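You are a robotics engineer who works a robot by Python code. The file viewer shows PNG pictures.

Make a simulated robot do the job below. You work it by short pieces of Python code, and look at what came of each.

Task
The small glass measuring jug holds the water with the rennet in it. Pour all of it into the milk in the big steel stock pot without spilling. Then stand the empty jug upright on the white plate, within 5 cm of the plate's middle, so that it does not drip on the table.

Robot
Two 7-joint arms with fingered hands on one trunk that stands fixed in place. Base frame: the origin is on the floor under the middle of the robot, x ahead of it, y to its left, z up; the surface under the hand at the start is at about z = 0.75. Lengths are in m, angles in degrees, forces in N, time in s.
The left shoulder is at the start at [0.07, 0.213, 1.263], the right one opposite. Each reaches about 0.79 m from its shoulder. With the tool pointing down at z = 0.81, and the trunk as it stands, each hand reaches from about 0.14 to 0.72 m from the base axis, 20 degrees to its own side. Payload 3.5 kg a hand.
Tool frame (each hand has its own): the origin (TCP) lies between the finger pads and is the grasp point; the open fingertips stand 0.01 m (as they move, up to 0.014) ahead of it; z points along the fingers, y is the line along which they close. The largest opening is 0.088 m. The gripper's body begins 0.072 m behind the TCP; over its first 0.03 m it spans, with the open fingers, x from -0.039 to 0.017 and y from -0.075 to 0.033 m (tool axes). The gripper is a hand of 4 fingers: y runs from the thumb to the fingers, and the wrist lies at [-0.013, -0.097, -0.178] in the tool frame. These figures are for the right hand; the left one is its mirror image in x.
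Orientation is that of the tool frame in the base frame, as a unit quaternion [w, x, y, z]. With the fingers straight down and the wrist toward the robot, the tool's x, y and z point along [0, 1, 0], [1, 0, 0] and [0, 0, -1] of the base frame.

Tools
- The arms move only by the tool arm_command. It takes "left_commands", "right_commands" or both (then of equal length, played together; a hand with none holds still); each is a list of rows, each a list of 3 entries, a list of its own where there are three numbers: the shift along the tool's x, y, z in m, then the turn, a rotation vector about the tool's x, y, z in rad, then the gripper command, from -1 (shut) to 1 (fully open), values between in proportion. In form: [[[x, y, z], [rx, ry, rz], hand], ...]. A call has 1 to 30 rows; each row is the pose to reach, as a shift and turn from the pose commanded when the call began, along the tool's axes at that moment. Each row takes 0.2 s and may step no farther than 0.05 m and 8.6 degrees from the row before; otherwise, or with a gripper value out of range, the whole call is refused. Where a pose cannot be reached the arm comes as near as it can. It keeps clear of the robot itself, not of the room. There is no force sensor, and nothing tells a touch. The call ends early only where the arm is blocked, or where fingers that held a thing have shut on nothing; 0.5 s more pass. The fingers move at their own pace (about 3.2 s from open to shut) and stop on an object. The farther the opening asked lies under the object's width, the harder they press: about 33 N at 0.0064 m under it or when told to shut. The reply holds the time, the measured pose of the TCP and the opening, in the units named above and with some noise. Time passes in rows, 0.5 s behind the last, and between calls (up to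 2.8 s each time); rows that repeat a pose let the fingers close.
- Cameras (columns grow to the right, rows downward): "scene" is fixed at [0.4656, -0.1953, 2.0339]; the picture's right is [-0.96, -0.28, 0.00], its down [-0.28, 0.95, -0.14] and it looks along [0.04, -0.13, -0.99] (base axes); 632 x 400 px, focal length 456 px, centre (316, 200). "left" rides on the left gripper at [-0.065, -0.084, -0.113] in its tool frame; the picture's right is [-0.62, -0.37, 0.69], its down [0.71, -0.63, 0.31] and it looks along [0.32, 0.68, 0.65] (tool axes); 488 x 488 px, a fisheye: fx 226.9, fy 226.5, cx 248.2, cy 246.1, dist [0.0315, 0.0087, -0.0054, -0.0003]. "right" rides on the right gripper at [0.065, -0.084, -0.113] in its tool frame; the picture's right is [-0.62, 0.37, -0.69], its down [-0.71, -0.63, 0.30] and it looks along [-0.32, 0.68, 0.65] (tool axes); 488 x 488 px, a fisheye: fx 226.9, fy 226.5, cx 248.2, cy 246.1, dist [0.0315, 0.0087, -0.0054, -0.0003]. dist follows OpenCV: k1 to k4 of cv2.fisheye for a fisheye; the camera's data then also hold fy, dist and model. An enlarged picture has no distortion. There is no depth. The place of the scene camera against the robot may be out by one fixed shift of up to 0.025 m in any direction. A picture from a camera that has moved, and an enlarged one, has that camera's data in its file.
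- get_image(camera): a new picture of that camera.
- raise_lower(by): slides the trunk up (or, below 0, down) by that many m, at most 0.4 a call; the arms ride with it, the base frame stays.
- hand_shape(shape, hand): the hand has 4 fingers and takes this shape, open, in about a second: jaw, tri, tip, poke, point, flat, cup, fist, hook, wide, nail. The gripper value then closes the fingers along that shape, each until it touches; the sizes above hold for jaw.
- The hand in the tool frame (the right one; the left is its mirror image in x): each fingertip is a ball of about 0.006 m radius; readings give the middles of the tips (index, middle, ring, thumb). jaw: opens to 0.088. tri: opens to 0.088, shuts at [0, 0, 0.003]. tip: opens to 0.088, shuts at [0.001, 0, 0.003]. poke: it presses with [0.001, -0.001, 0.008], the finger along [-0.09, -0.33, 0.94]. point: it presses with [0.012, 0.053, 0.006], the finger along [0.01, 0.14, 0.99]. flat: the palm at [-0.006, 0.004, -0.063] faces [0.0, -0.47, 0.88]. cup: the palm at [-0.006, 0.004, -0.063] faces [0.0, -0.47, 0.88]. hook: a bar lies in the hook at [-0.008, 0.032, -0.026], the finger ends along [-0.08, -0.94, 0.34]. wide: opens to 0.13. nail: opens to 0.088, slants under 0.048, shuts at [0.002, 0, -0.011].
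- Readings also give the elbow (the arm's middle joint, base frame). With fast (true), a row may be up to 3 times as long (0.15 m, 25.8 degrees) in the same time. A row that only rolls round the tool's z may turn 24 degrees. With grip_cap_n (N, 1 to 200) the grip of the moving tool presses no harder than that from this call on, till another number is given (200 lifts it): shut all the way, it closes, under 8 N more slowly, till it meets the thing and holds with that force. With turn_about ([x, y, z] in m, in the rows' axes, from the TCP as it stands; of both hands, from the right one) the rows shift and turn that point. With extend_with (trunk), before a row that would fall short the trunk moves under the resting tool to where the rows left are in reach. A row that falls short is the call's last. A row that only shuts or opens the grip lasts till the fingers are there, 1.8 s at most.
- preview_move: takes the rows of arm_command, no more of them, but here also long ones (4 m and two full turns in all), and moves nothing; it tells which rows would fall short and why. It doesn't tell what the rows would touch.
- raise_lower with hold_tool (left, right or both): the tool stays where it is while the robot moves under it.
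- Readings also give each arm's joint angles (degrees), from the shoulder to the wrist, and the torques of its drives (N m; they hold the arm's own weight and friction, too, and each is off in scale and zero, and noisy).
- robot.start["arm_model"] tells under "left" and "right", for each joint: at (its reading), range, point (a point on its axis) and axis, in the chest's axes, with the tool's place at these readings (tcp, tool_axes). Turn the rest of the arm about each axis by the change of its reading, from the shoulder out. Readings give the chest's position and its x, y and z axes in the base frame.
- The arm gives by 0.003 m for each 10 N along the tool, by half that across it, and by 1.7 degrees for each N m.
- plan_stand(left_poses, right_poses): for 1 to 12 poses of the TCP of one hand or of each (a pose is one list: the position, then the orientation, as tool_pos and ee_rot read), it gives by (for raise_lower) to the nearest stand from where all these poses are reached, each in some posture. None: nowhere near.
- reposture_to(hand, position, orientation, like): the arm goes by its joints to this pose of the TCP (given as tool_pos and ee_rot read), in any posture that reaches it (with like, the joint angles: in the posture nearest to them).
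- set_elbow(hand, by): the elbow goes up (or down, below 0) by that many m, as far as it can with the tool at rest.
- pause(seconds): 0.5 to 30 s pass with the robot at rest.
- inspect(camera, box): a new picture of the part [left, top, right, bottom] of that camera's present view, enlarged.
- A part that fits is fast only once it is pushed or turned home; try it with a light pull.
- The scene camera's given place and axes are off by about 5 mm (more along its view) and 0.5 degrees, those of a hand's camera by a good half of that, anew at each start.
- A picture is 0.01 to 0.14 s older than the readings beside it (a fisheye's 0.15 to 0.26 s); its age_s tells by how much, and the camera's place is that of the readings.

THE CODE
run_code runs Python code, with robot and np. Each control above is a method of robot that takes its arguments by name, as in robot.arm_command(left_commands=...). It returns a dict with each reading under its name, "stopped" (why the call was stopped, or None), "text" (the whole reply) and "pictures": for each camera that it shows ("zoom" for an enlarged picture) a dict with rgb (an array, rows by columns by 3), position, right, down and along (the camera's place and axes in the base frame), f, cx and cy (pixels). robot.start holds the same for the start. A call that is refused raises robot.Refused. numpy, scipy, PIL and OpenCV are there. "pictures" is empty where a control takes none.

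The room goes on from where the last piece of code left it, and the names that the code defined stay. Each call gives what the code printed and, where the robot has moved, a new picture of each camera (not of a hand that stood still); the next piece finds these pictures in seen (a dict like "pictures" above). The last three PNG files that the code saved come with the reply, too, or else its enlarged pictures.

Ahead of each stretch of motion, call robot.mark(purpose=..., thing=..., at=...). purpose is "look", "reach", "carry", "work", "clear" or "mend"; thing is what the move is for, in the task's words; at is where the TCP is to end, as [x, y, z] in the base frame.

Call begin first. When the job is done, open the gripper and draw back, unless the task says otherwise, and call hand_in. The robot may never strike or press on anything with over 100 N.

Request:
begin()

```text
The code runs in /workdir/runs/start0.
t: 0.0
left_tool_pos: [0.5823, -0.0134, 1.3155]
left_ee_rot: [-0.002, 0.707, 0.707, 0.0]
left_gripper_width: 0.0875
left_shape: jaw
left_fingertips: [[-0.0055, 0.0494, 0.0016], [0.0093, 0.0493, 0.0023], [0.0231, 0.0497, -0.0008], [-0.0007, -0.0504, 0.0009]]
left_joint angles: [151.8, -14.0, 31.7, 65.4, 33.9, -45.5, 0.7]
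left_joint torques: [11.75, 5.02, 0.59, -6.33, -0.22, 0.45, -0.1]
left_elbow: [0.2279, 0.1267, 1.5009]
right_tool_pos: [0.3196, -0.4735, 1.3781]
right_ee_rot: [-0.001, 0.707, 0.707, 0.0]
right_gripper_width: 0.0878
right_shape: jaw
right_fingertips: [[0.0046, 0.0493, 0.0025], [-0.0093, 0.0497, 0.0026], [-0.0228, 0.0494, 0.0003], [-0.0003, -0.0499, 0.0005]]
right_joint angles: [169.8, 3.8, -85.0, 87.8, -83.5, -42.9, -2.2]
right_joint torques: [4.01, -6.51, -0.67, -4.58, -0.07, 0.48, -0.01]
right_elbow: [0.1251, -0.2621, 1.5525]
trunk travel left (down, up): [-0.827, 0.013]
chest position: [0.0032, -0.0012, 1.2631]
chest axes: [[1.0, 0.0002, -0.0023], [-0.0002, 1.0, 0.0016], [0.0023, -0.0016, 1.0]]
at 0 s; pictures: scene, right, left
```

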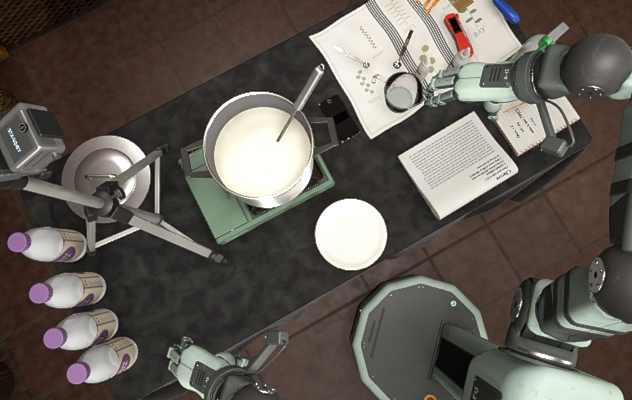

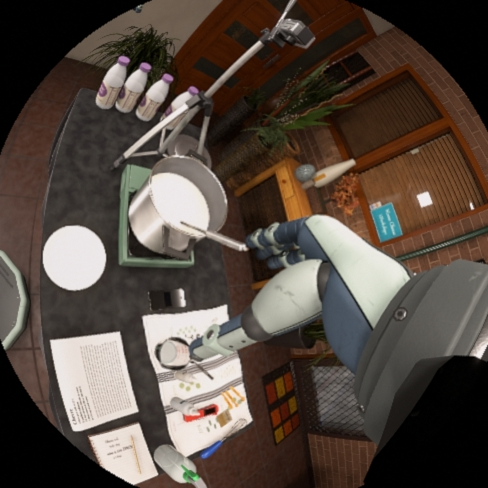

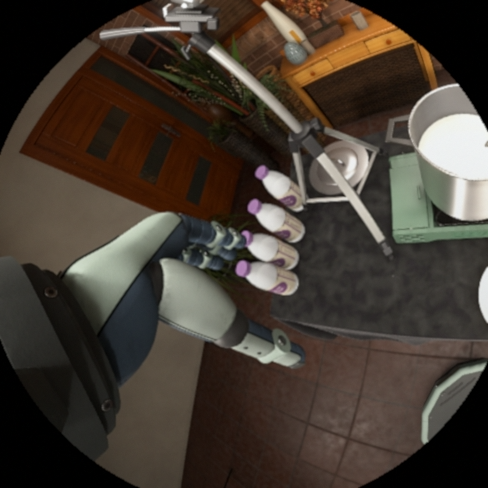

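```python
from PIL import Image
import cv2, json
print(robot.start.keys())
print(robot.start['arm_model'])
for k,p in robot.start['pictures'].items():
    print(k,{a:b for a,b in p.items() if a!='rgb'})
Z={}
Z['s_jug']=robot.inspect(camera='scene',box=[360,50,450,140])['pictures']['zoom']
Z['r_jug']=robot.inspect(camera='right',box=[135,315,225,405])['pictures']['zoom']
Z['s_pot']=robot.inspect(camera='scene',box=[170,50,400,280])['pictures']['zoom']
for k,p in Z.items():
    print(k,p['rgb'].shape,{a:b for a,b in p.items() if a!='rgb'})
```

```text
dict_keys(['stopped', 'text', 't', 'left_tool_pos', 'left_ee_rot', 'left_gripper_width', 'left_shape', 'left_fingertips', 'left_joint angles', 'left_joint torques', 'left_elbow', 'right_tool_pos', 'right_ee_rot', 'right_gripper_width', 'right_shape', 'right_fingertips', 'right_joint angles', 'right_joint torques', 'right_elbow', 'trunk travel left (down, up)', 'chest position', 'chest axes', 'pictures', 'arm_model'])
{'left': {'at': [151.82, -13.98, 31.7, 65.43, 33.88, -45.46, 0.67], 'range': [[-66.0, 170.0], [-23.0, 147.0], [-147.0, 147.0], [2.0, 144.0], [-84.0, 84.0], [-115.0, 115.0], [-172.0, 172.0]], 'point': [[0.0671, 0.1474, 0.0001], [0.0671, 0.2149, 0.0], [0.1075, 0.1936, 0.0758], [0.2217, 0.1292, 0.238], [0.4068, 0.004, 0.2426], [0.4785, 0.0034, 0.2334], [0.5117, 0.0033, 0.1895]], 'axis': [[0.0, -1.0, 0.0016], [-0.8825, 0.0007, 0.4703], [-0.4563, 0.2402, -0.8568], [0.5604, 0.8255, -0.0671], [0.1277, -0.0061, 0.9918], [-0.0091, -0.9999, -0.005], [-0.6047, 0.0016, 0.7965]], 'slides': [False, False, False, False, False, False, False], 'tcp': [0.576, -0.0096, 0.0559], 'tool_axes': [[-0.0003, 1.0, -0.0022], [1.0, 0.0003, 0.0036], [0.0036, -0.0022, -1.0]]}, 'right': {'at': [169.79, 3.78, -84.98, 87.78, -83.49, -42.92, -2.21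], 'range': [[-66.0, 170.0], [-23.0, 147.0], [-147.0, 147.0], [2.0, 144.0], [-84.0, 84.0], [-115.0, 115.0], [-172.0, 172.0]], 'point': [[0.0671, -0.1434, 0.0005], [0.0671, -0.2109, 0.0007], [0.0825, -0.2166, 0.0876], [0.1208, -0.2586, 0.2883], [0.1438, -0.4801, 0.3078], [0.215, -0.482, 0.2954], [0.2482, -0.4821, 0.2516]], 'axis': [[0.0, -1.0, 0.0016], [0.9846, -0.0003, -0.1749], [0.1745, -0.0644, 0.9825], [0.9818, 0.0871, -0.1687], [-0.1715, 0.026, -0.9848], [-0.0305, -0.9993, -0.021], [0.6043, -0.0017, -0.7967]], 'slides': [False, False, False, False, False, False, False], 'tcp': [0.3124, -0.4698, 0.1178], 'tool_axes': [[-0.0002, 1.0, -0.0023], [1.0, 0.0002, 0.0032], [0.0032, -0.0023, -1.0]]}}
scene {'position': array([ 0.4656, -0.1953,  2.0339]), 'right': array([-0.9607, -0.2777,  0.    ]), 'down': array([-0.2751,  0.9515, -0.138 ]), 'along': array([ 0.0383, -0.1325, -0.9904]), 'f': 456.2, 'cx': 316.0, 'cy': 200.0, 'age_s': 0.054}
right {'position': array([ 0.2354, -0.4091,  1.4918]), 'right': array([ 0.3698, -0.6198,  0.6921]), 'down': array([-0.6291, -0.7152, -0.3045]), 'along': array([ 0.6837, -0.3228, -0.6544]), 'f': 226.9, 'cx': 248.2, 'cy': 246.1, 'fy': 226.5, 'dist': array([ 0.0315,  0.0087, -0.0054, -0.0003]), 'model': 'fisheye', 'age_s': 0.25}
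left {'position': array([ 0.4986, -0.0784,  1.4304]), 'right': array([-0.3682, -0.62  , -0.6928]), 'down': array([-0.6318,  0.7135, -0.3029]), 'along': array([ 0.6821,  0.3263, -0.6544]), 'f': 226.9, 'cx': 248.2, 'cy': 246.1, 'fy': 226.5, 'dist': array([ 0.0315,  0.0087, -0.0054, -0.0003]), 'model': 'fisheye', 'age_s': 0.229}
s_jug (400, 632, 3) {'position': array([ 0.4656, -0.1953,  2.0339]), 'right': array([-0.9607, -0.2777,  0.    ]), 'down': array([-0.2751,  0.9515, -0.138 ]), 'along': array([ 0.0383, -0.1325, -0.9904]), 'f': 2027.5, 'cx': -79.6, 'cy': 666.7, 'age_s': 0.054}
r_jug (488, 488, 3) {'position': array([ 0.2354, -0.4091,  1.4918]), 'right': array([ 0.3698, -0.6198,  0.6921]), 'down': array([-0.6291, -0.7152, -0.3045]), 'along': array([ 0.6837, -0.3228, -0.6544]), 'f': 819.8, 'cx': 552.1, 'cy': -257.6, 'age_s': 0.25}
s_pot (400, 632, 3) {'position': array([ 0.4656, -0.1953,  2.0339]), 'right': array([-0.9607, -0.2777,  0.    ]), 'down': array([-0.2751,  0.9515, -0.138 ]), 'along': array([ 0.0383, -0.1325, -0.9904]), 'f': 793.4, 'cx': 369.9, 'cy': 260.9, 'age_s': 0.054}
at 0 s; pictures: 002_zoom.png, 003_zoom.png, 004_zoom.png
```

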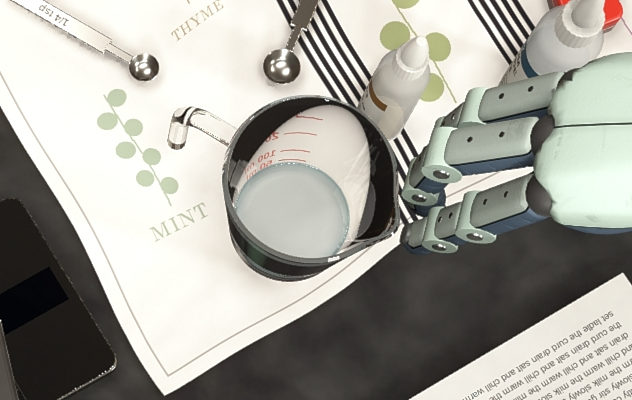

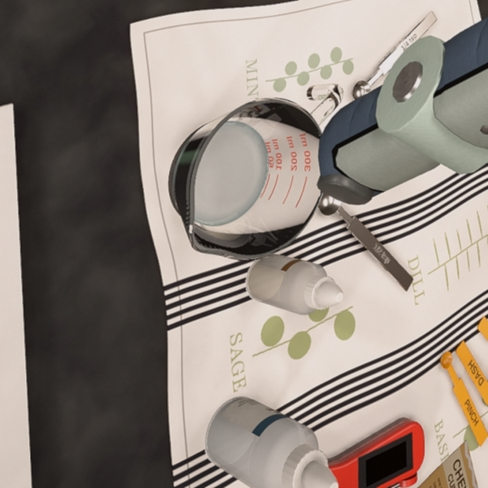

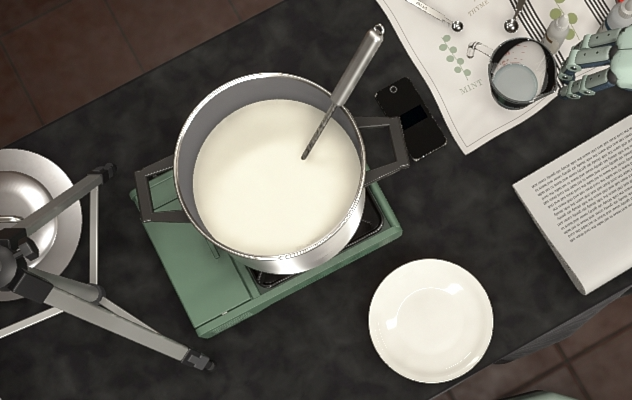

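```python
from scipy.spatial.transform import Rotation as Rot
from scipy.optimize import least_squares
np.set_printoptions(precision=4,suppress=True,linewidth=150)
def ray(p,u,v):
    x=(u-p['cx'])/p['f']; y=(v-p['cy'])/p.get('fy',p['f'])
    if p.get('model')=='fisheye':
        thd=np.hypot(x,y); th=thd; k=p['dist']
        for _ in range(30):
            th=thd/(1+k[0]*th**2+k[1]*th**4+k[2]*th**6+k[3]*th**8)
        d=np.array([x/thd*np.sin(th),y/thd*np.sin(th),np.cos(th)])
    else: d=np.array([x,y,1.])
    d=d[0]*p['right']+d[1]*p['down']+d[2]*p['along']
    return np.array(p['position']),d/np.linalg.norm(d)
def proj(p,X):
    X=np.atleast_2d(X)-p['position']
    x,y,z=X@p['right'],X@p['down'],X@p['along']
    if p.get('model')=='fisheye':
        r=np.hypot(x,y); th=np.arctan2(r,z); k=p['dist']
        thd=th*(1+k[0]*th**2+k[1]*th**4+k[2]*th**6+k[3]*th**8)
        return np.c_[p['cx']+p['f']*thd*x/r,p['cy']+p['fy']*thd*y/r]
    return np.c_[p['cx']+p['f']*x/z,p['cy']+p['f']*y/z]
def onz(p,u,v,z):
    o,d=ray(p,u,v); return o+d*(z-o[2])/d[2]
def tri(*obs):
    A=np.zeros((3,3));b=np.zeros(3);rs=[ray(*o) for o in obs]
    for o,d in rs:
        M=np.eye(3)-np.outer(d,d);A+=M;b+=M@o
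    X=np.linalg.solve(A,b)
    return X,[round(float(np.linalg.norm(np.cross(X-o,d))),4) for o,d in rs]
def save(p,name,s=2):
    im=Image.fromarray(np.asarray(p['rgb']).astype('uint8')); im=im.resize((im.width*s,im.height*s),Image.LANCZOS); im.save(name)
Z['s_jug2']=robot.inspect(camera='scene',box=[362,60,432,126])['pictures']['zoom']
Z['r_jug2']=robot.inspect(camera='right',box=[148,325,204,381])['pictures']['zoom']
Z['r_pot']=robot.inspect(camera='right',box=[105,140,255,290])['pictures']['zoom']
for k in ['s_jug2','r_jug2','r_pot']: save(Z[k],k+'.png')
```

```text
at 0 s; pictures: s_jug2.png, r_jug2.png, r_pot.png
```

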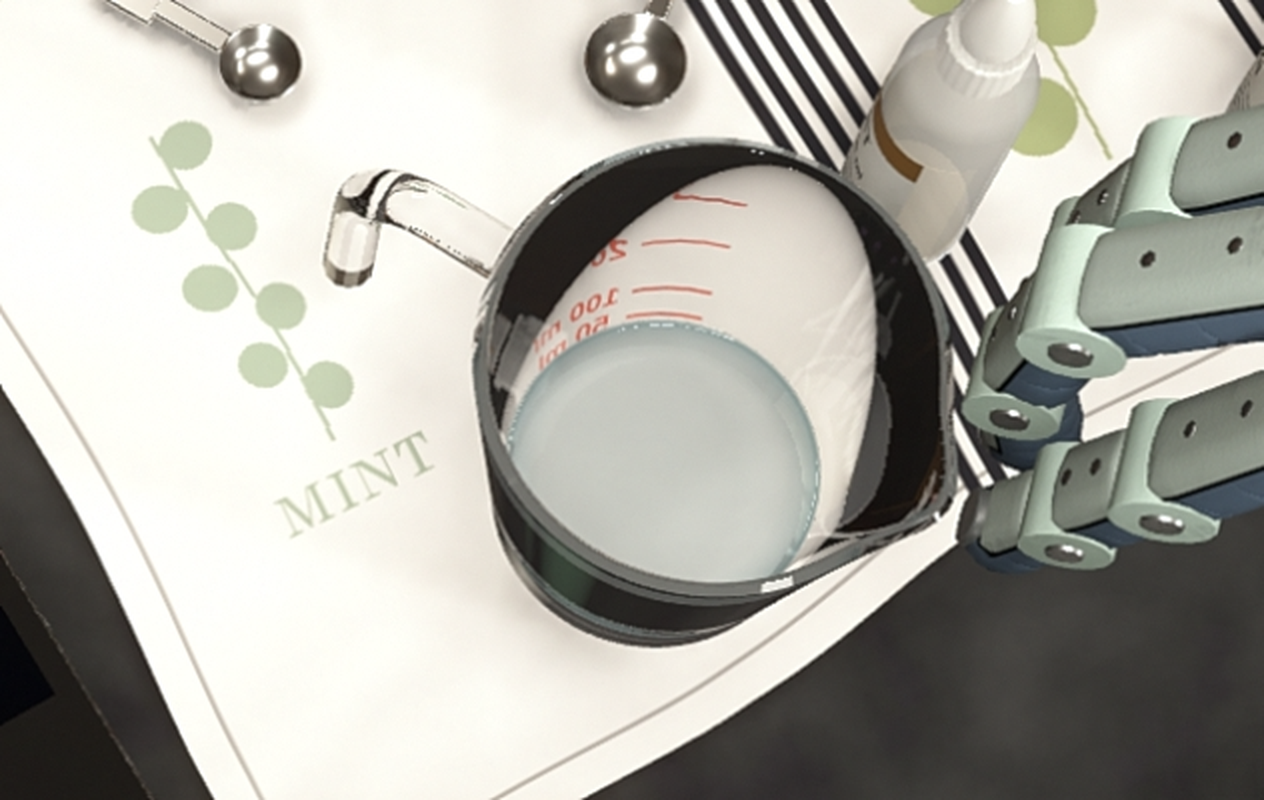

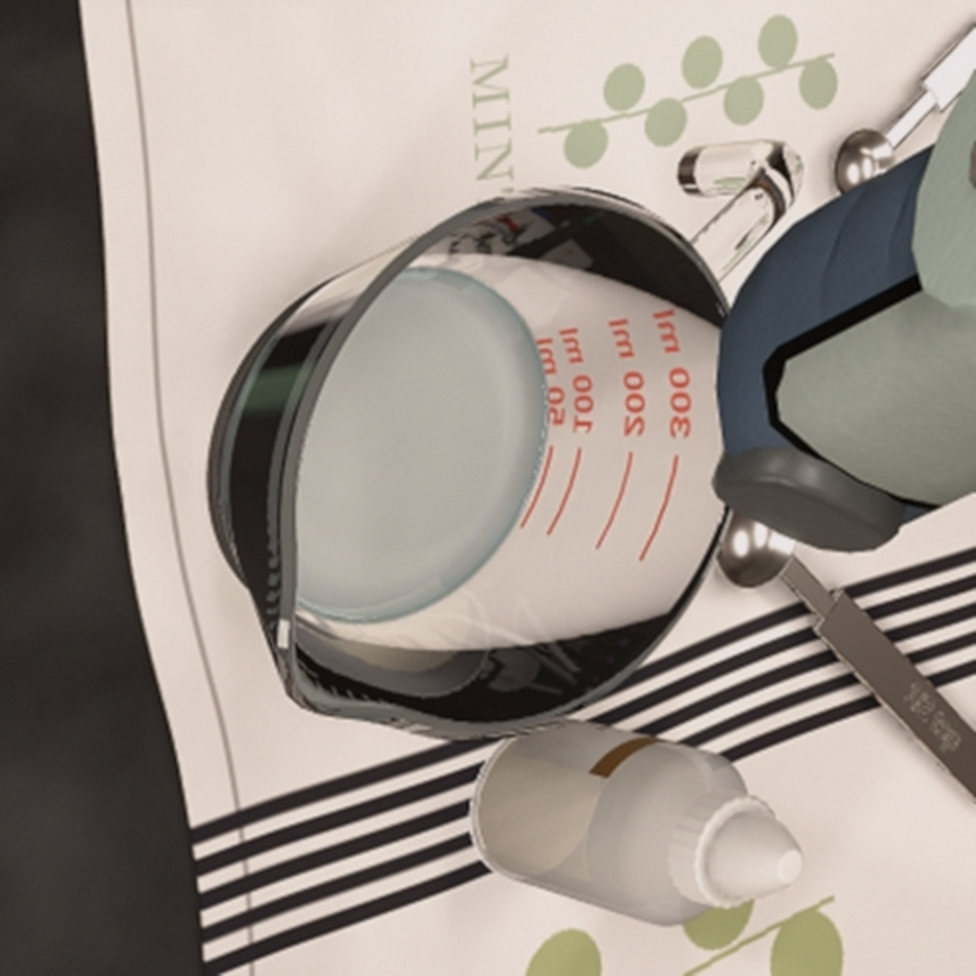

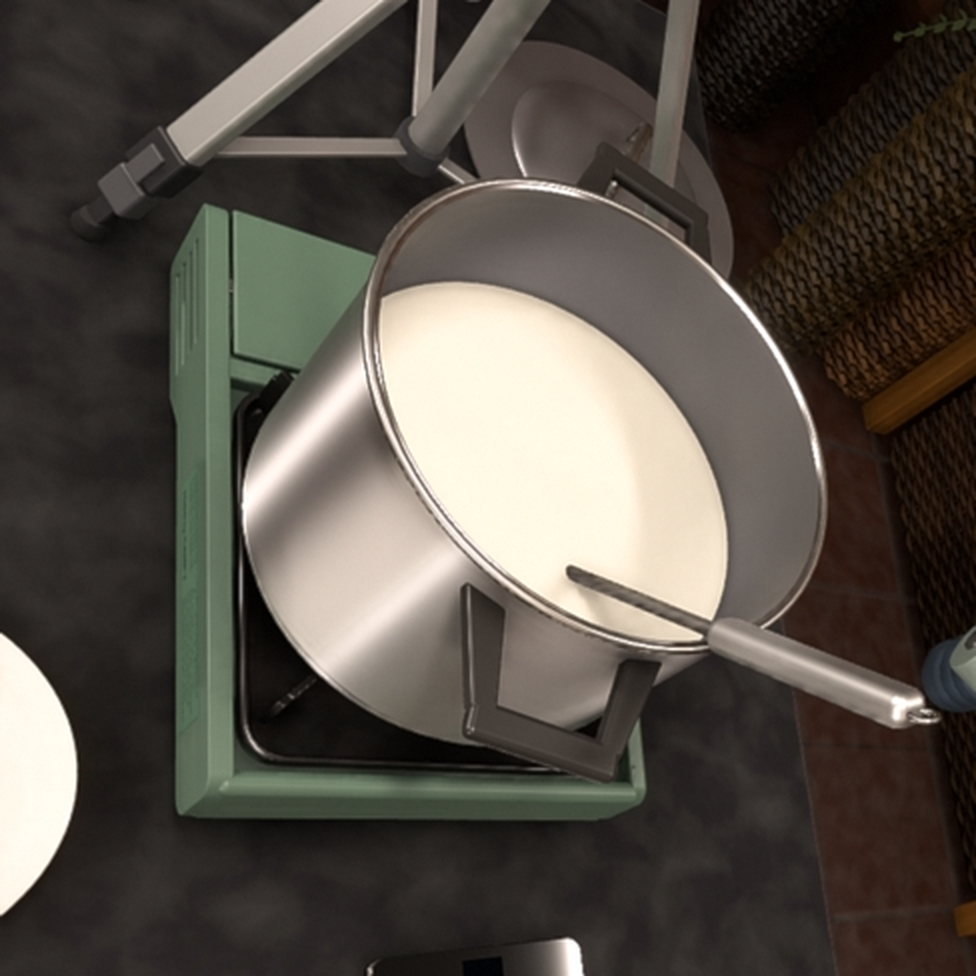

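```python
Z['l_pot']=robot.inspect(camera='left',box=[318,75,488,265])['pictures']['zoom']
Z['s_pot2']=robot.inspect(camera='scene',box=[160,55,360,270])['pictures']['zoom']
Z['r_tab']=robot.inspect(camera='right',box=[35,215,255,435])['pictures']['zoom']
for k in ['l_pot','s_pot2','r_tab']: save(Z[k],k+'.png')
```

```text
at 0 s; pictures: l_pot.png, s_pot2.png, r_tab.png
```

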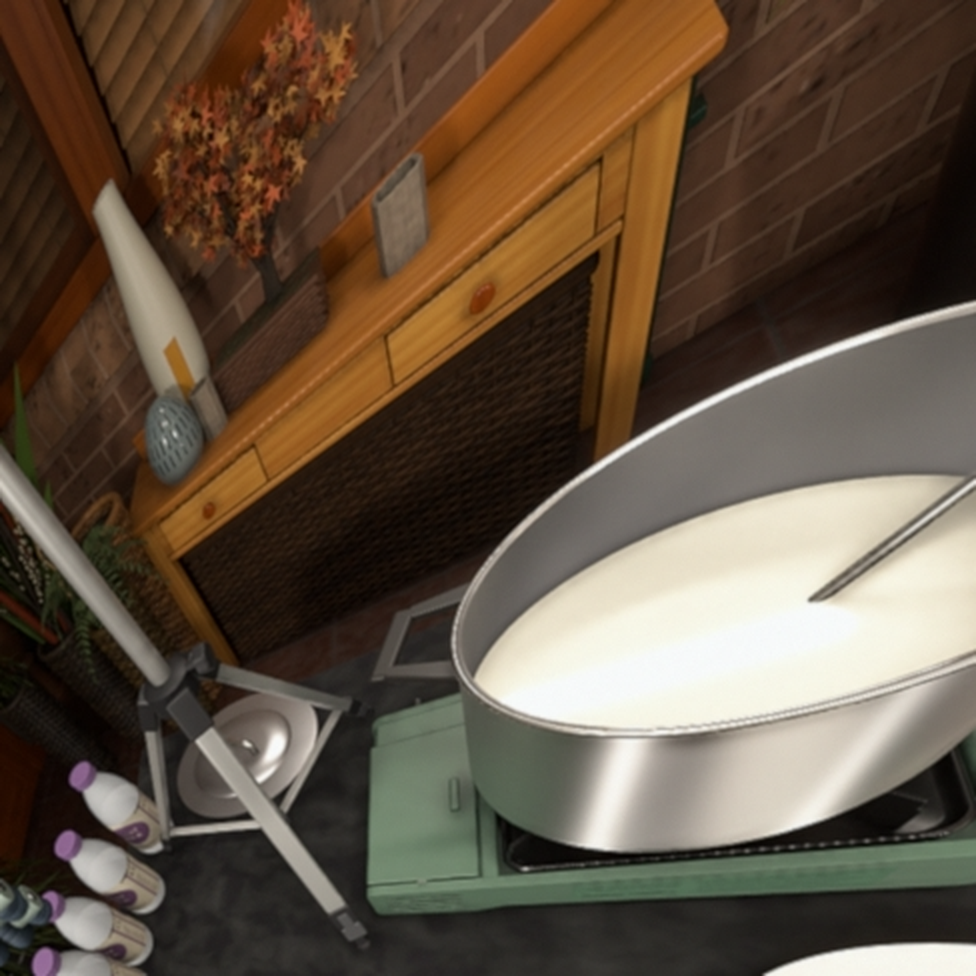

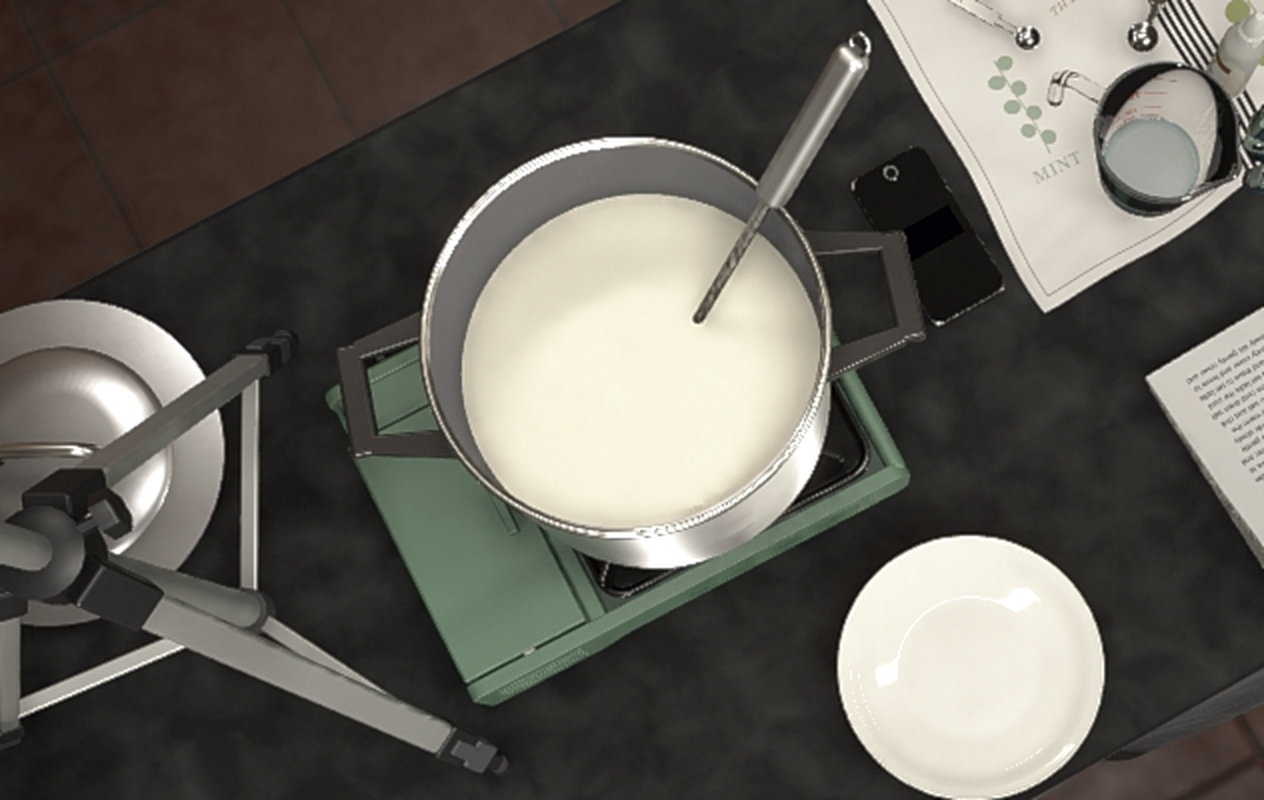

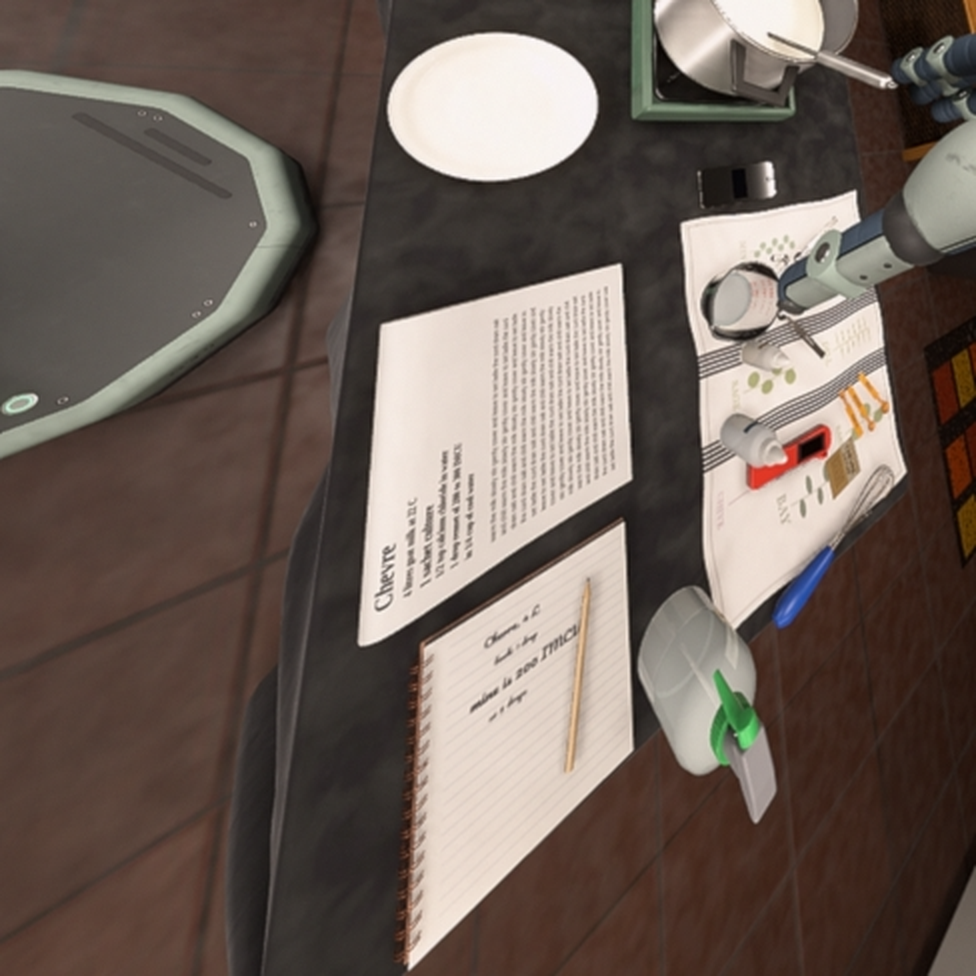

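```python
def O(k,u,v,s=2): return (Z[k],u/s,v/s)
F={
'ladle_milk':[O('l_pot',812,599),O('r_pot',568,571),O('s_pot2',696,322)],
'tripodfoot':[O('l_pot',363,945),O('r_pot',86,222),O('s_pot2',500,765)],
'towelc':[O('r_tab',681,222),O('s_pot2',1046,311)],
'paperc':[O('r_tab',621,264),O('s_pot2',1146,377)],
'leaf1':[O('r_jug2',586,144),O('s_jug2',329,384)],
'leaf2':[O('r_jug2',624,87),O('s_jug2',263,365)],
'leaf6':[O('r_jug2',777,41),O('s_jug2',160,209)],
'leaf7':[O('r_jug2',818,82),O('s_jug2',186,145)],
'ladle_end':[O('r_pot',928,716),O('s_pot2',861,42)],
'spout':[O('r_jug2',295,705),O('s_jug2',948,512)],
'hend':[O('r_jug2',690,171),O('s_jug2',347,274)],
'hcorner':[O('r_jug2',782,165),O('s_jug2',368,192)],
'l300a':[O('r_jug2',642,560),O('s_jug2',746,205)],
'l200a':[O('r_jug2',598,548),O('s_jug2',730,246)],
'l200b':[O('r_jug2',630,452),O('s_jug2',642,244)],
'l100a':[O('r_jug2',549,535),O('s_jug2',711,293)],
'l50a':[O('r_jug2',522,527),O('s_jug2',702,318)],
'dropper_tip':[O('r_jug2',792,862),O('s_jug',421,41,1)],
}
for k,o in F.items():
    print(k,tri(*o), tri(*o[:2]) if len(o)==3 else '')
```

```text
ladle_milk (array([ 0.6384, -0.4459,  0.9659]), [0.0027, 0.0018, 0.0037]) (array([ 0.6403, -0.4447,  0.9647]), [0.0011, 0.0011])
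tripodfoot (array([ 0.712 , -0.1271,  0.7679]), [0.0055, 0.0012, 0.0064]) (array([ 0.7173, -0.1227,  0.7597]), [0.0002, 0.0002])
towelc (array([ 0.4123, -0.5688,  0.7898]), [0.0032, 0.0032]) 
paperc (array([ 0.3275, -0.5407,  0.7937]), [0.002, 0.002]) 
leaf1 (array([ 0.4468, -0.7073,  0.7753]), [0.0036, 0.0036]) 
leaf2 (array([ 0.4631, -0.7075,  0.775 ]), [0.0036, 0.0036]) 
leaf6 (array([ 0.4972, -0.7389,  0.7728]), [0.0039, 0.0039]) 
leaf7 (array([ 0.4956, -0.7557,  0.7734]), [0.0041, 0.0041]) 
ladle_end (array([ 0.5633, -0.5704,  1.1695]), [0.0022, 0.0022]) 
spout (array([ 0.3089, -0.6847,  0.8583]), [0.0018, 0.0018]) 
hend (array([ 0.4503, -0.7256,  0.7973]), [0.0034, 0.0034]) 
hcorner (array([ 0.4515, -0.7273,  0.8389]), [0.0038, 0.0038]) 
l300a (array([ 0.3684, -0.7499,  0.835 ]), [0.0038, 0.0038]) 
l200a (array([ 0.3681, -0.746 ,  0.8205]), [0.0039, 0.0039]) 
l200b (array([ 0.3876, -0.7411,  0.8198]), [0.004, 0.004]) 
l100a (array([ 0.368 , -0.7418,  0.8031]), [0.0037, 0.0037]) 
l50a (array([ 0.3678, -0.7389,  0.7948]), [0.0039, 0.0039]) 
dropper_tip (array([ 0.3293, -0.7886,  0.8884]), [0.0042, 0.0042])
at 0 s; pictures: none, as the robot has not moved
```

```python
Z['l_st']=robot.inspect(camera='left',box=[360,130,488,270])['pictures']['zoom']
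Z['s_hand']=robot.inspect(camera='scene',box=[410,10,610,170])['pictures']['zoom']
Z['s_lhand']=robot.inspect(camera='scene',box=[155,320,300,400])['pictures']['zoom']
for k in ['l_st','s_hand','s_lhand']: save(Z[k],k+'.png')
def Rq(q): return Rot.from_quat([q[1],q[2],q[3],q[0]]).as_matrix()
def qR(R):
    q=Rot.from_matrix(R).as_quat(); return [float(q[3]),float(q[0]),float(q[1]),float(q[2])]
S=robot.start
for h,k in (('right','s_hand'),('left','s_lhand')):
    T=np.array(S[h+'_tool_pos'])+np.array(S[h+'_fingertips'])@Rq(S[h+'_ee_rot']).T
    print(h,T,2*proj(Z[k],T), 2*proj(Z[k],S['pictures'][h]['position']))
```

```text
right [[ 0.3689 -0.4689  1.3755]
 [ 0.3693 -0.4828  1.3754]
 [ 0.369  -0.4963  1.3777]
 [ 0.2697 -0.4738  1.3777]] [[246.6971 473.9699]
 [256.6255 431.0895]
 [270.4423 387.2337]
 [575.6148 545.2589]] [[834.0173 682.3311]]
left [[ 0.6317 -0.0189  1.3137]
 [ 0.6316 -0.0041  1.3131]
 [ 0.632   0.0097  1.3162]
 [ 0.5319 -0.0141  1.3147]] [[212.1511 322.0033]
 [186.9365 405.6741]
 [153.9267 487.7791]
 [747.0411 515.5175]] [[966.0657 320.4596]]
at 0 s; pictures: l_st.png, s_hand.png, s_lhand.png
```

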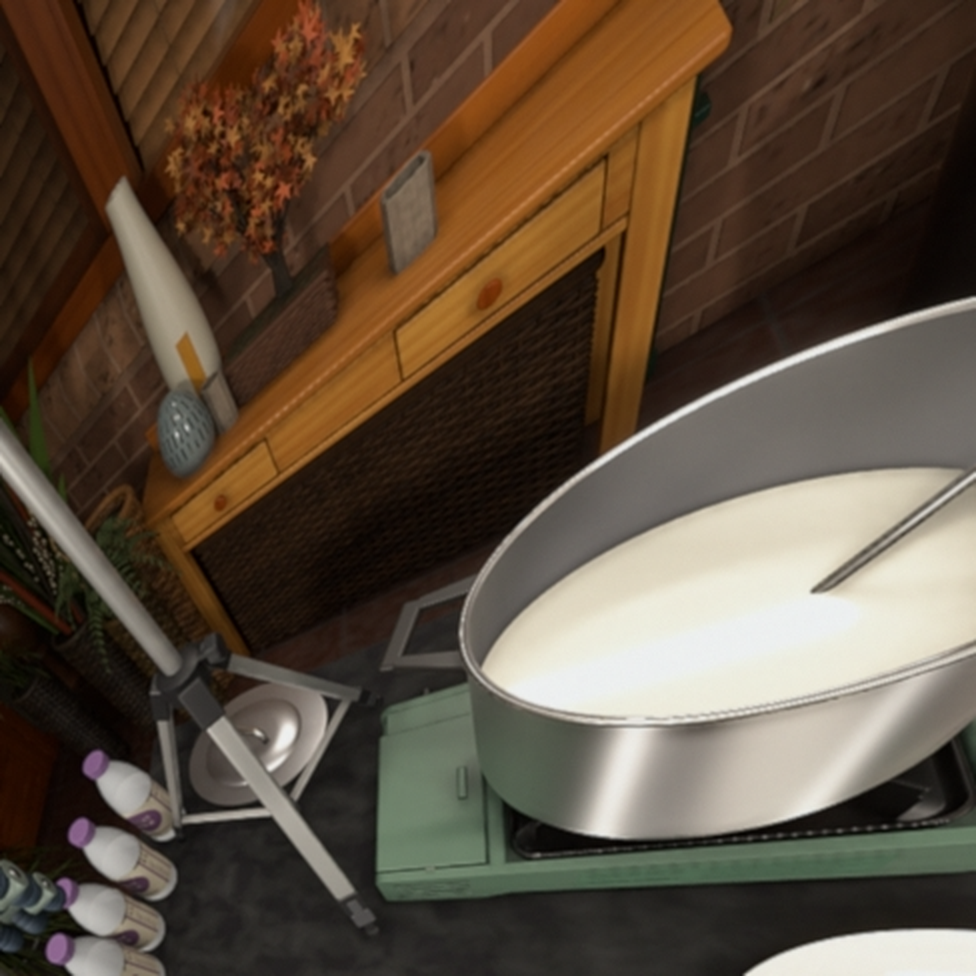

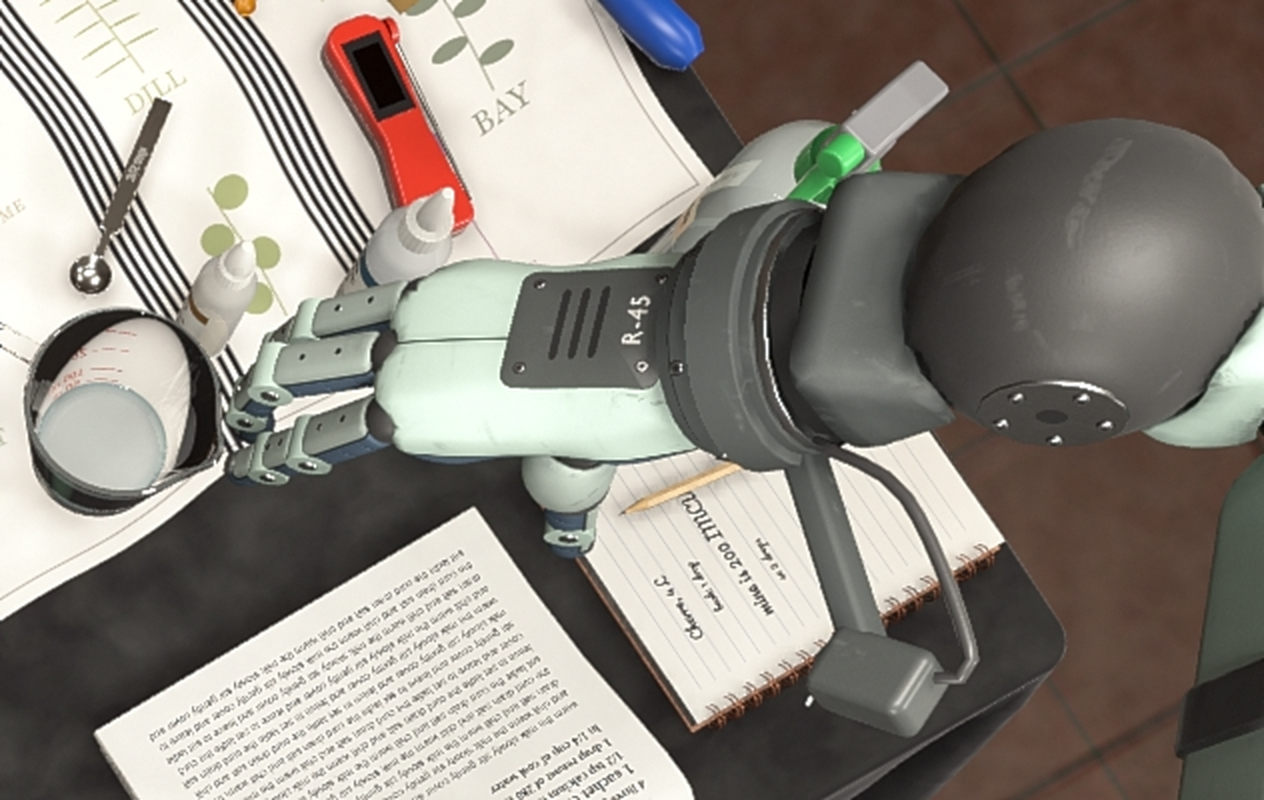

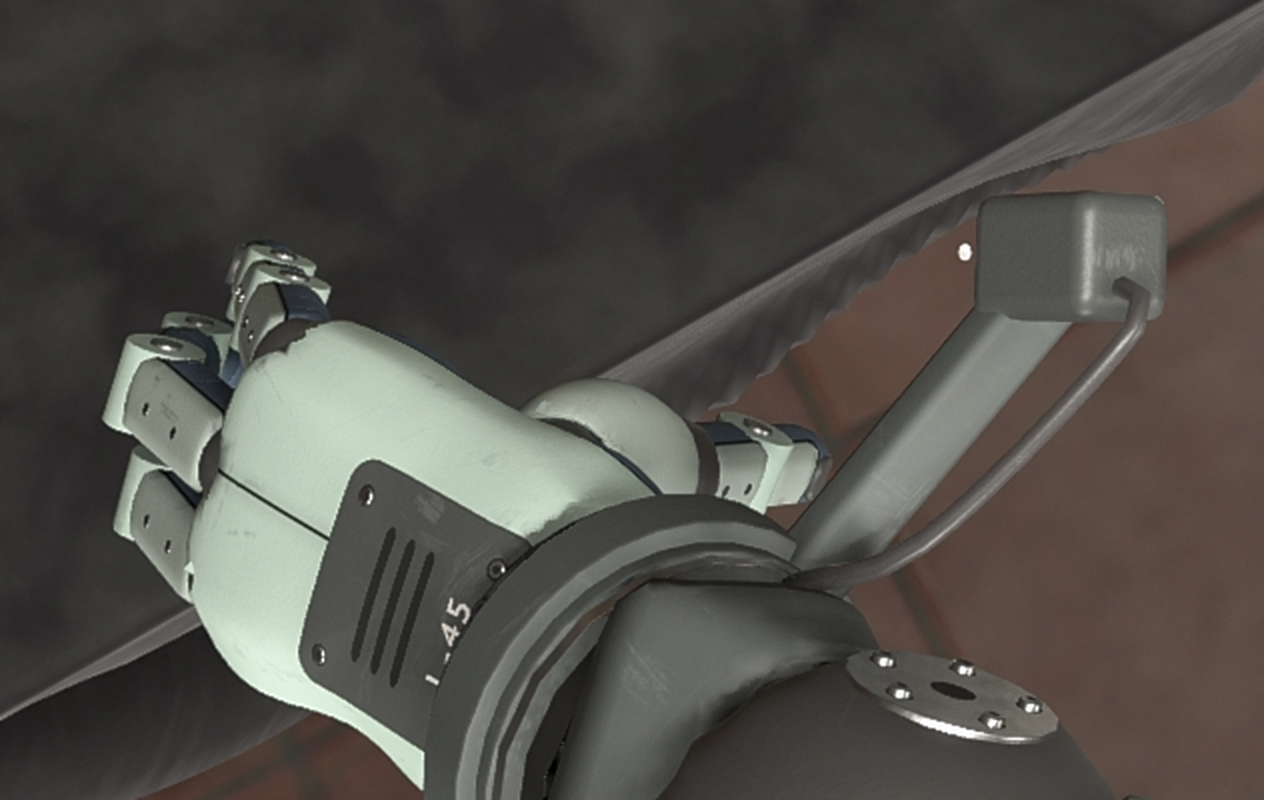

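```python
Z['l_b']=robot.inspect(camera='left',box=[225,130,405,310])['pictures']['zoom']
Z['r_b']=robot.inspect(camera='right',box=[85,45,225,185])['pictures']['zoom']
Z['s_b']=robot.inspect(camera='scene',box=[0,125,260,400])['pictures']['zoom']
for k in ['l_b','r_b','s_b']: save(Z[k],k+'.png')
```

```text
at 0 s; pictures: l_b.png, r_b.png, s_b.png
```

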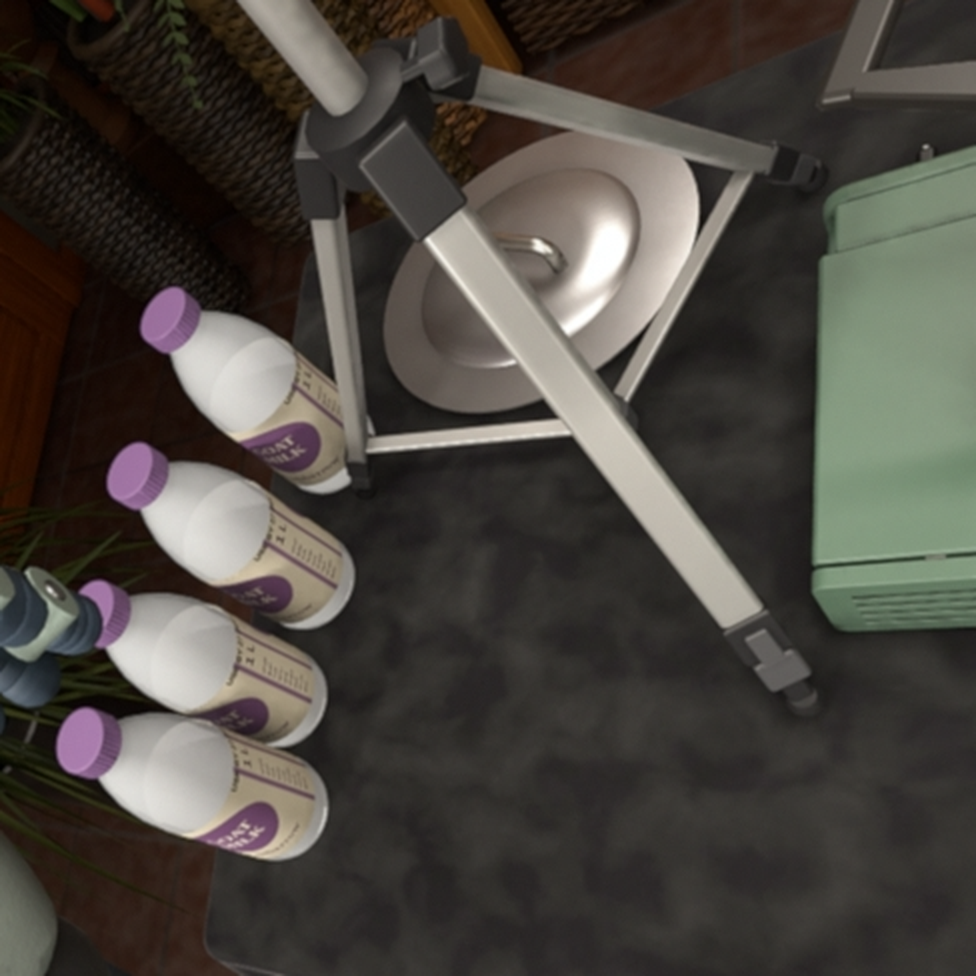

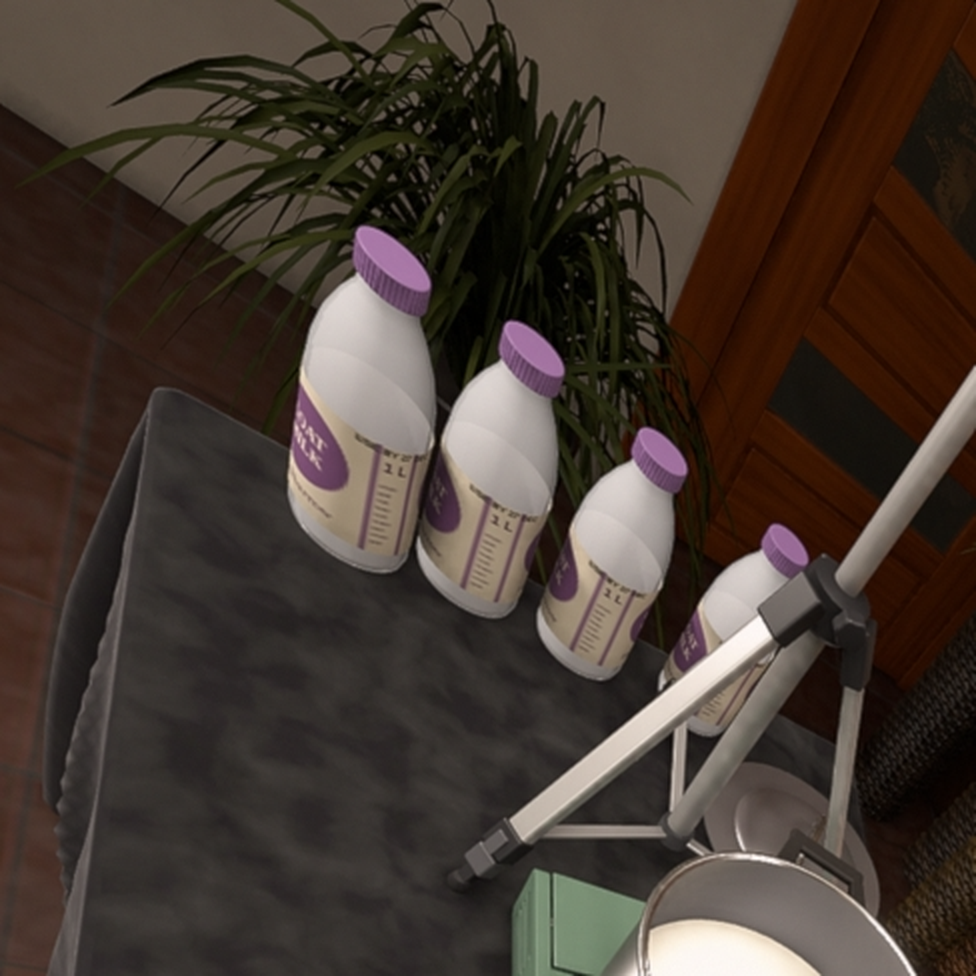

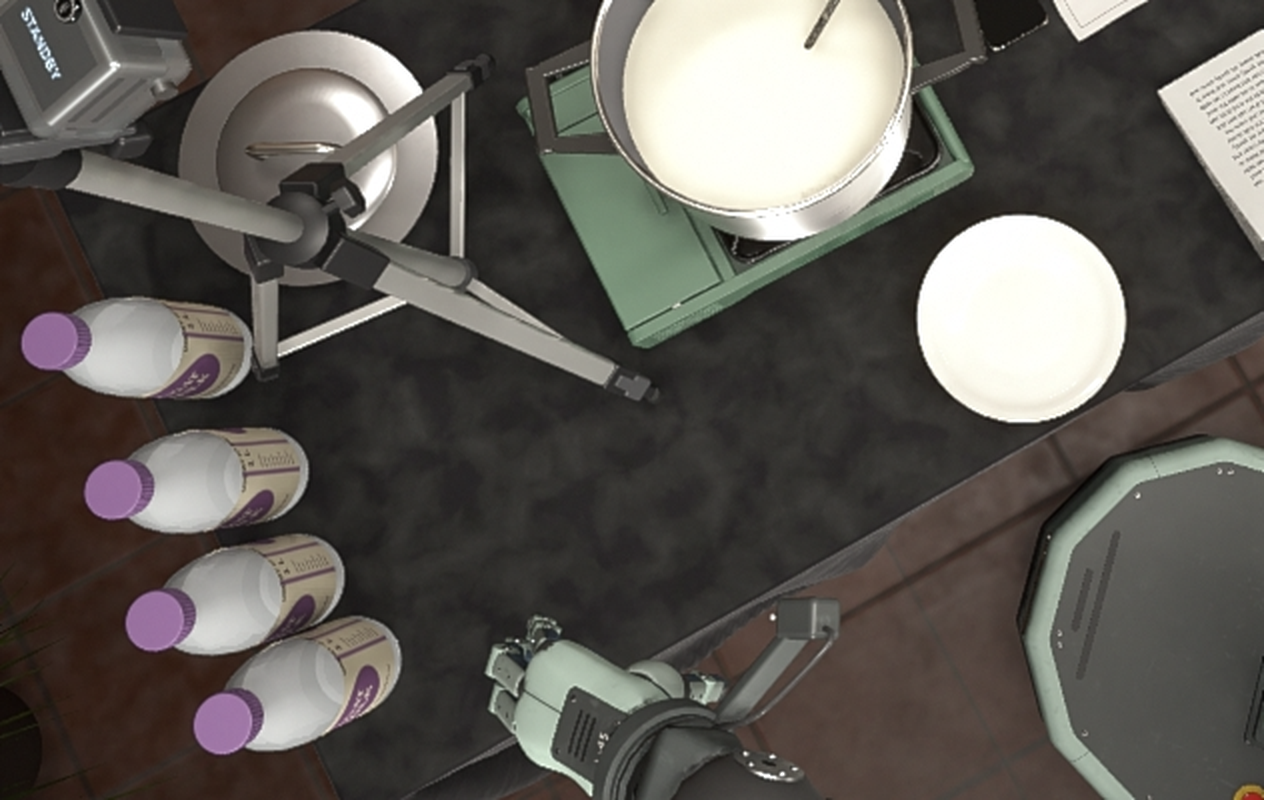

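```python
F.update({
'cap1':[O('l_b',163,316),O('r_b',788,544),O('s_b',50,341)],
'cap2':[O('l_b',130,472),O('r_b',662,451),O('s_b',114,490)],
'cap3':[O('r_b',534,351),O('s_b',156,620)],
'cap4':[O('l_b',83,742),O('r_b',394,260),O('s_b',223,724)],
'tripodfoot':[O('l_b',803,700),O('r_pot',88,220),O('s_pot2',499,765)],
'latch':[O('l_b',936,557),O('r_pot',231,284),O('s_pot2',530,652)],
'scr1':[O('r_tab',253,224),O('s_b',1138,495)],
'scr2':[O('r_tab',142,114),O('s_b',1060,645)],
'scr3':[O('r_tab',208,302),O('s_b',1220,470)],
'pencil':[O('r_tab',589,578),O('s_hand',620,515)],
'paperc2':[O('r_tab',632,479),O('s_hand',474,507)],
'bigdrop':[O('r_tab',785,461),O('s_hand',447,194)],
})
for k,p in Z.items(): p['cam']=k[0]
def corr(p,c):
    # c: rot (cam axes) 3, shift (cam axes) 3
    A=np.c_[p['right'],p['down'],p['along']]
    A2=A@Rot.from_rotvec(c[:3]).as_matrix()
    q=dict(p); q['right'],q['down'],q['along']=A2.T; q['position']=p['position']+A@c[3:]
    return q
def BA(F):
    names=list(F); X0=np.array([tri(*F[k])[0] for k in names])
    def res(x):
        C={'s':x[0:6],'r':x[6:12],'l':x[12:18]}; led=x[18:21]; X=x[21:].reshape(-1,3); r=[]
        for k,Xi in zip(names,X):
            for p,u,v in F[k]:
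                o,d=ray(corr(p,C[p['cam']]),u,v); e=(Xi-o)/np.linalg.norm(Xi-o)
                r+=list(np.cross(e,d)/0.001)
        for h,k,uv,m in (('right','s_hand',(807.5,700),1),('left','s_lhand',(964,251),-1)):
            Xi=np.array(S[h+'_tool_pos'])+Rq(S[h+'_ee_rot'])@(led*[m,1,1])
            o,d=ray(corr(Z[k],C['s']),uv[0]/2,uv[1]/2); e=(Xi-o)/np.linalg.norm(Xi-o); r+=list(np.cross(e,d)/0.003)
        r+=list((led-[0.065,-0.084,-0.113])/0.02)
        r+=list(C['s'][:3]/np.radians(0.4))+list(C['s'][3:]/0.013)
        for c in 'rl': r+=list(C[c][:3]/np.radians(0.25))+list(C[c][3:]/0.0025)
        return np.array(r)
    s=least_squares(res,np.r_[np.zeros(18),[0.065,-0.084,-0.113],X0.ravel()],loss='soft_l1',f_scale=2)
    x=s.x; C={'s':x[0:6],'r':x[6:12],'l':x[12:18]}
    return C,dict(zip(names,x[21:].reshape(-1,3))),s
C,P,s=BA(F)
print(s.cost,s.x[18:21])
for c in C: print(c,np.degrees(C[c][:3]),C[c][3:])
for k in P: print(k,P[k],tri(*[(corr(p,C[p['cam']]),u,v) for p,u,v in F[k]])[1])
```

```text
8.280600798041842 [ 0.0697 -0.0811 -0.109 ]
s [-0.2091 -0.4477 -0.1656] [ 0.0041 -0.0001 -0.0032]
r [-0.0391 -0.0363 -0.0812] [ 0.0013 -0.0005 -0.0007]
l [0.0771 0.024  0.0748] [ 0.0017 -0.0001  0.0006]
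ladle_milk [ 0.6396 -0.4446  0.9653] [0.0006, 0.0005, 0.0008]
tripodfoot [ 0.7157 -0.1241  0.764 ] [0.0006, 0.0002, 0.0008]
towelc [ 0.417  -0.5721  0.7665] [0.0007, 0.0007]
paperc [ 0.33   -0.5451  0.7654] [0.0001, 0.0001]
leaf1 [ 0.4522 -0.7129  0.7553] [0.0002, 0.0002]
leaf2 [ 0.4688 -0.713   0.7556] [0.0002, 0.0002]
leaf6 [ 0.5034 -0.7442  0.7548] [0.0003, 0.0003]
leaf7 [ 0.5017 -0.7611  0.7557] [0.0004, 0.0004]
ladle_end [ 0.5664 -0.5702  1.1668] [0.0, 0.0]
spout [ 0.311  -0.6921  0.8383] [0.0015, 0.0015]
hend [ 0.4555 -0.7311  0.7796] [0.0002, 0.0002]
hcorner [ 0.4564 -0.732   0.8237] [0.0003, 0.0003]
l300a [ 0.3719 -0.7558  0.8182] [0.0002, 0.0002]
l200a [ 0.3718 -0.7523  0.8024] [0.0002, 0.0002]
l200b [ 0.3916 -0.747   0.8019] [0.0004, 0.0004]
l100a [ 0.3717 -0.7485  0.7836] [0.0001, 0.0001]
l50a [ 0.3715 -0.7458  0.7743] [0.0002, 0.0002]
dropper_tip [ 0.3321 -0.7931  0.8766] [0.0004, 0.0004]
cap1 [ 1.1338 -0.0449  1.    ] [0.0001, 0.0002, 0.0002]
cap2 [1.044  0.0479 1.0012] [0.0004, 0.0004, 0.0001]
cap3 [0.9791 0.1303 0.9993] [0.0001, 0.0001]
cap4 [0.9032 0.1862 0.9999] [0.0004, 0.0004, 0.0004]
latch [ 0.7052 -0.2106  0.8353] [0.0007, 0.0007, 0.0005]
scr1 [ 0.1646 -0.1528  0.2667] [0.0004, 0.0004]
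scr2 [0.211  0.0595 0.2622] [0.0004, 0.0004]
scr3 [ 0.0723 -0.2138  0.2778] [0.0003, 0.0003]
pencil [ 0.0768 -0.7473  0.7795] [0.0006, 0.0006]
paperc2 [ 0.1561 -0.7312  0.7719] [0.0001, 0.0001]
bigdrop [ 0.2414 -0.8365  0.9062] [0.0009, 0.0009]
at 0 s; pictures: none, as the robot has not moved
```

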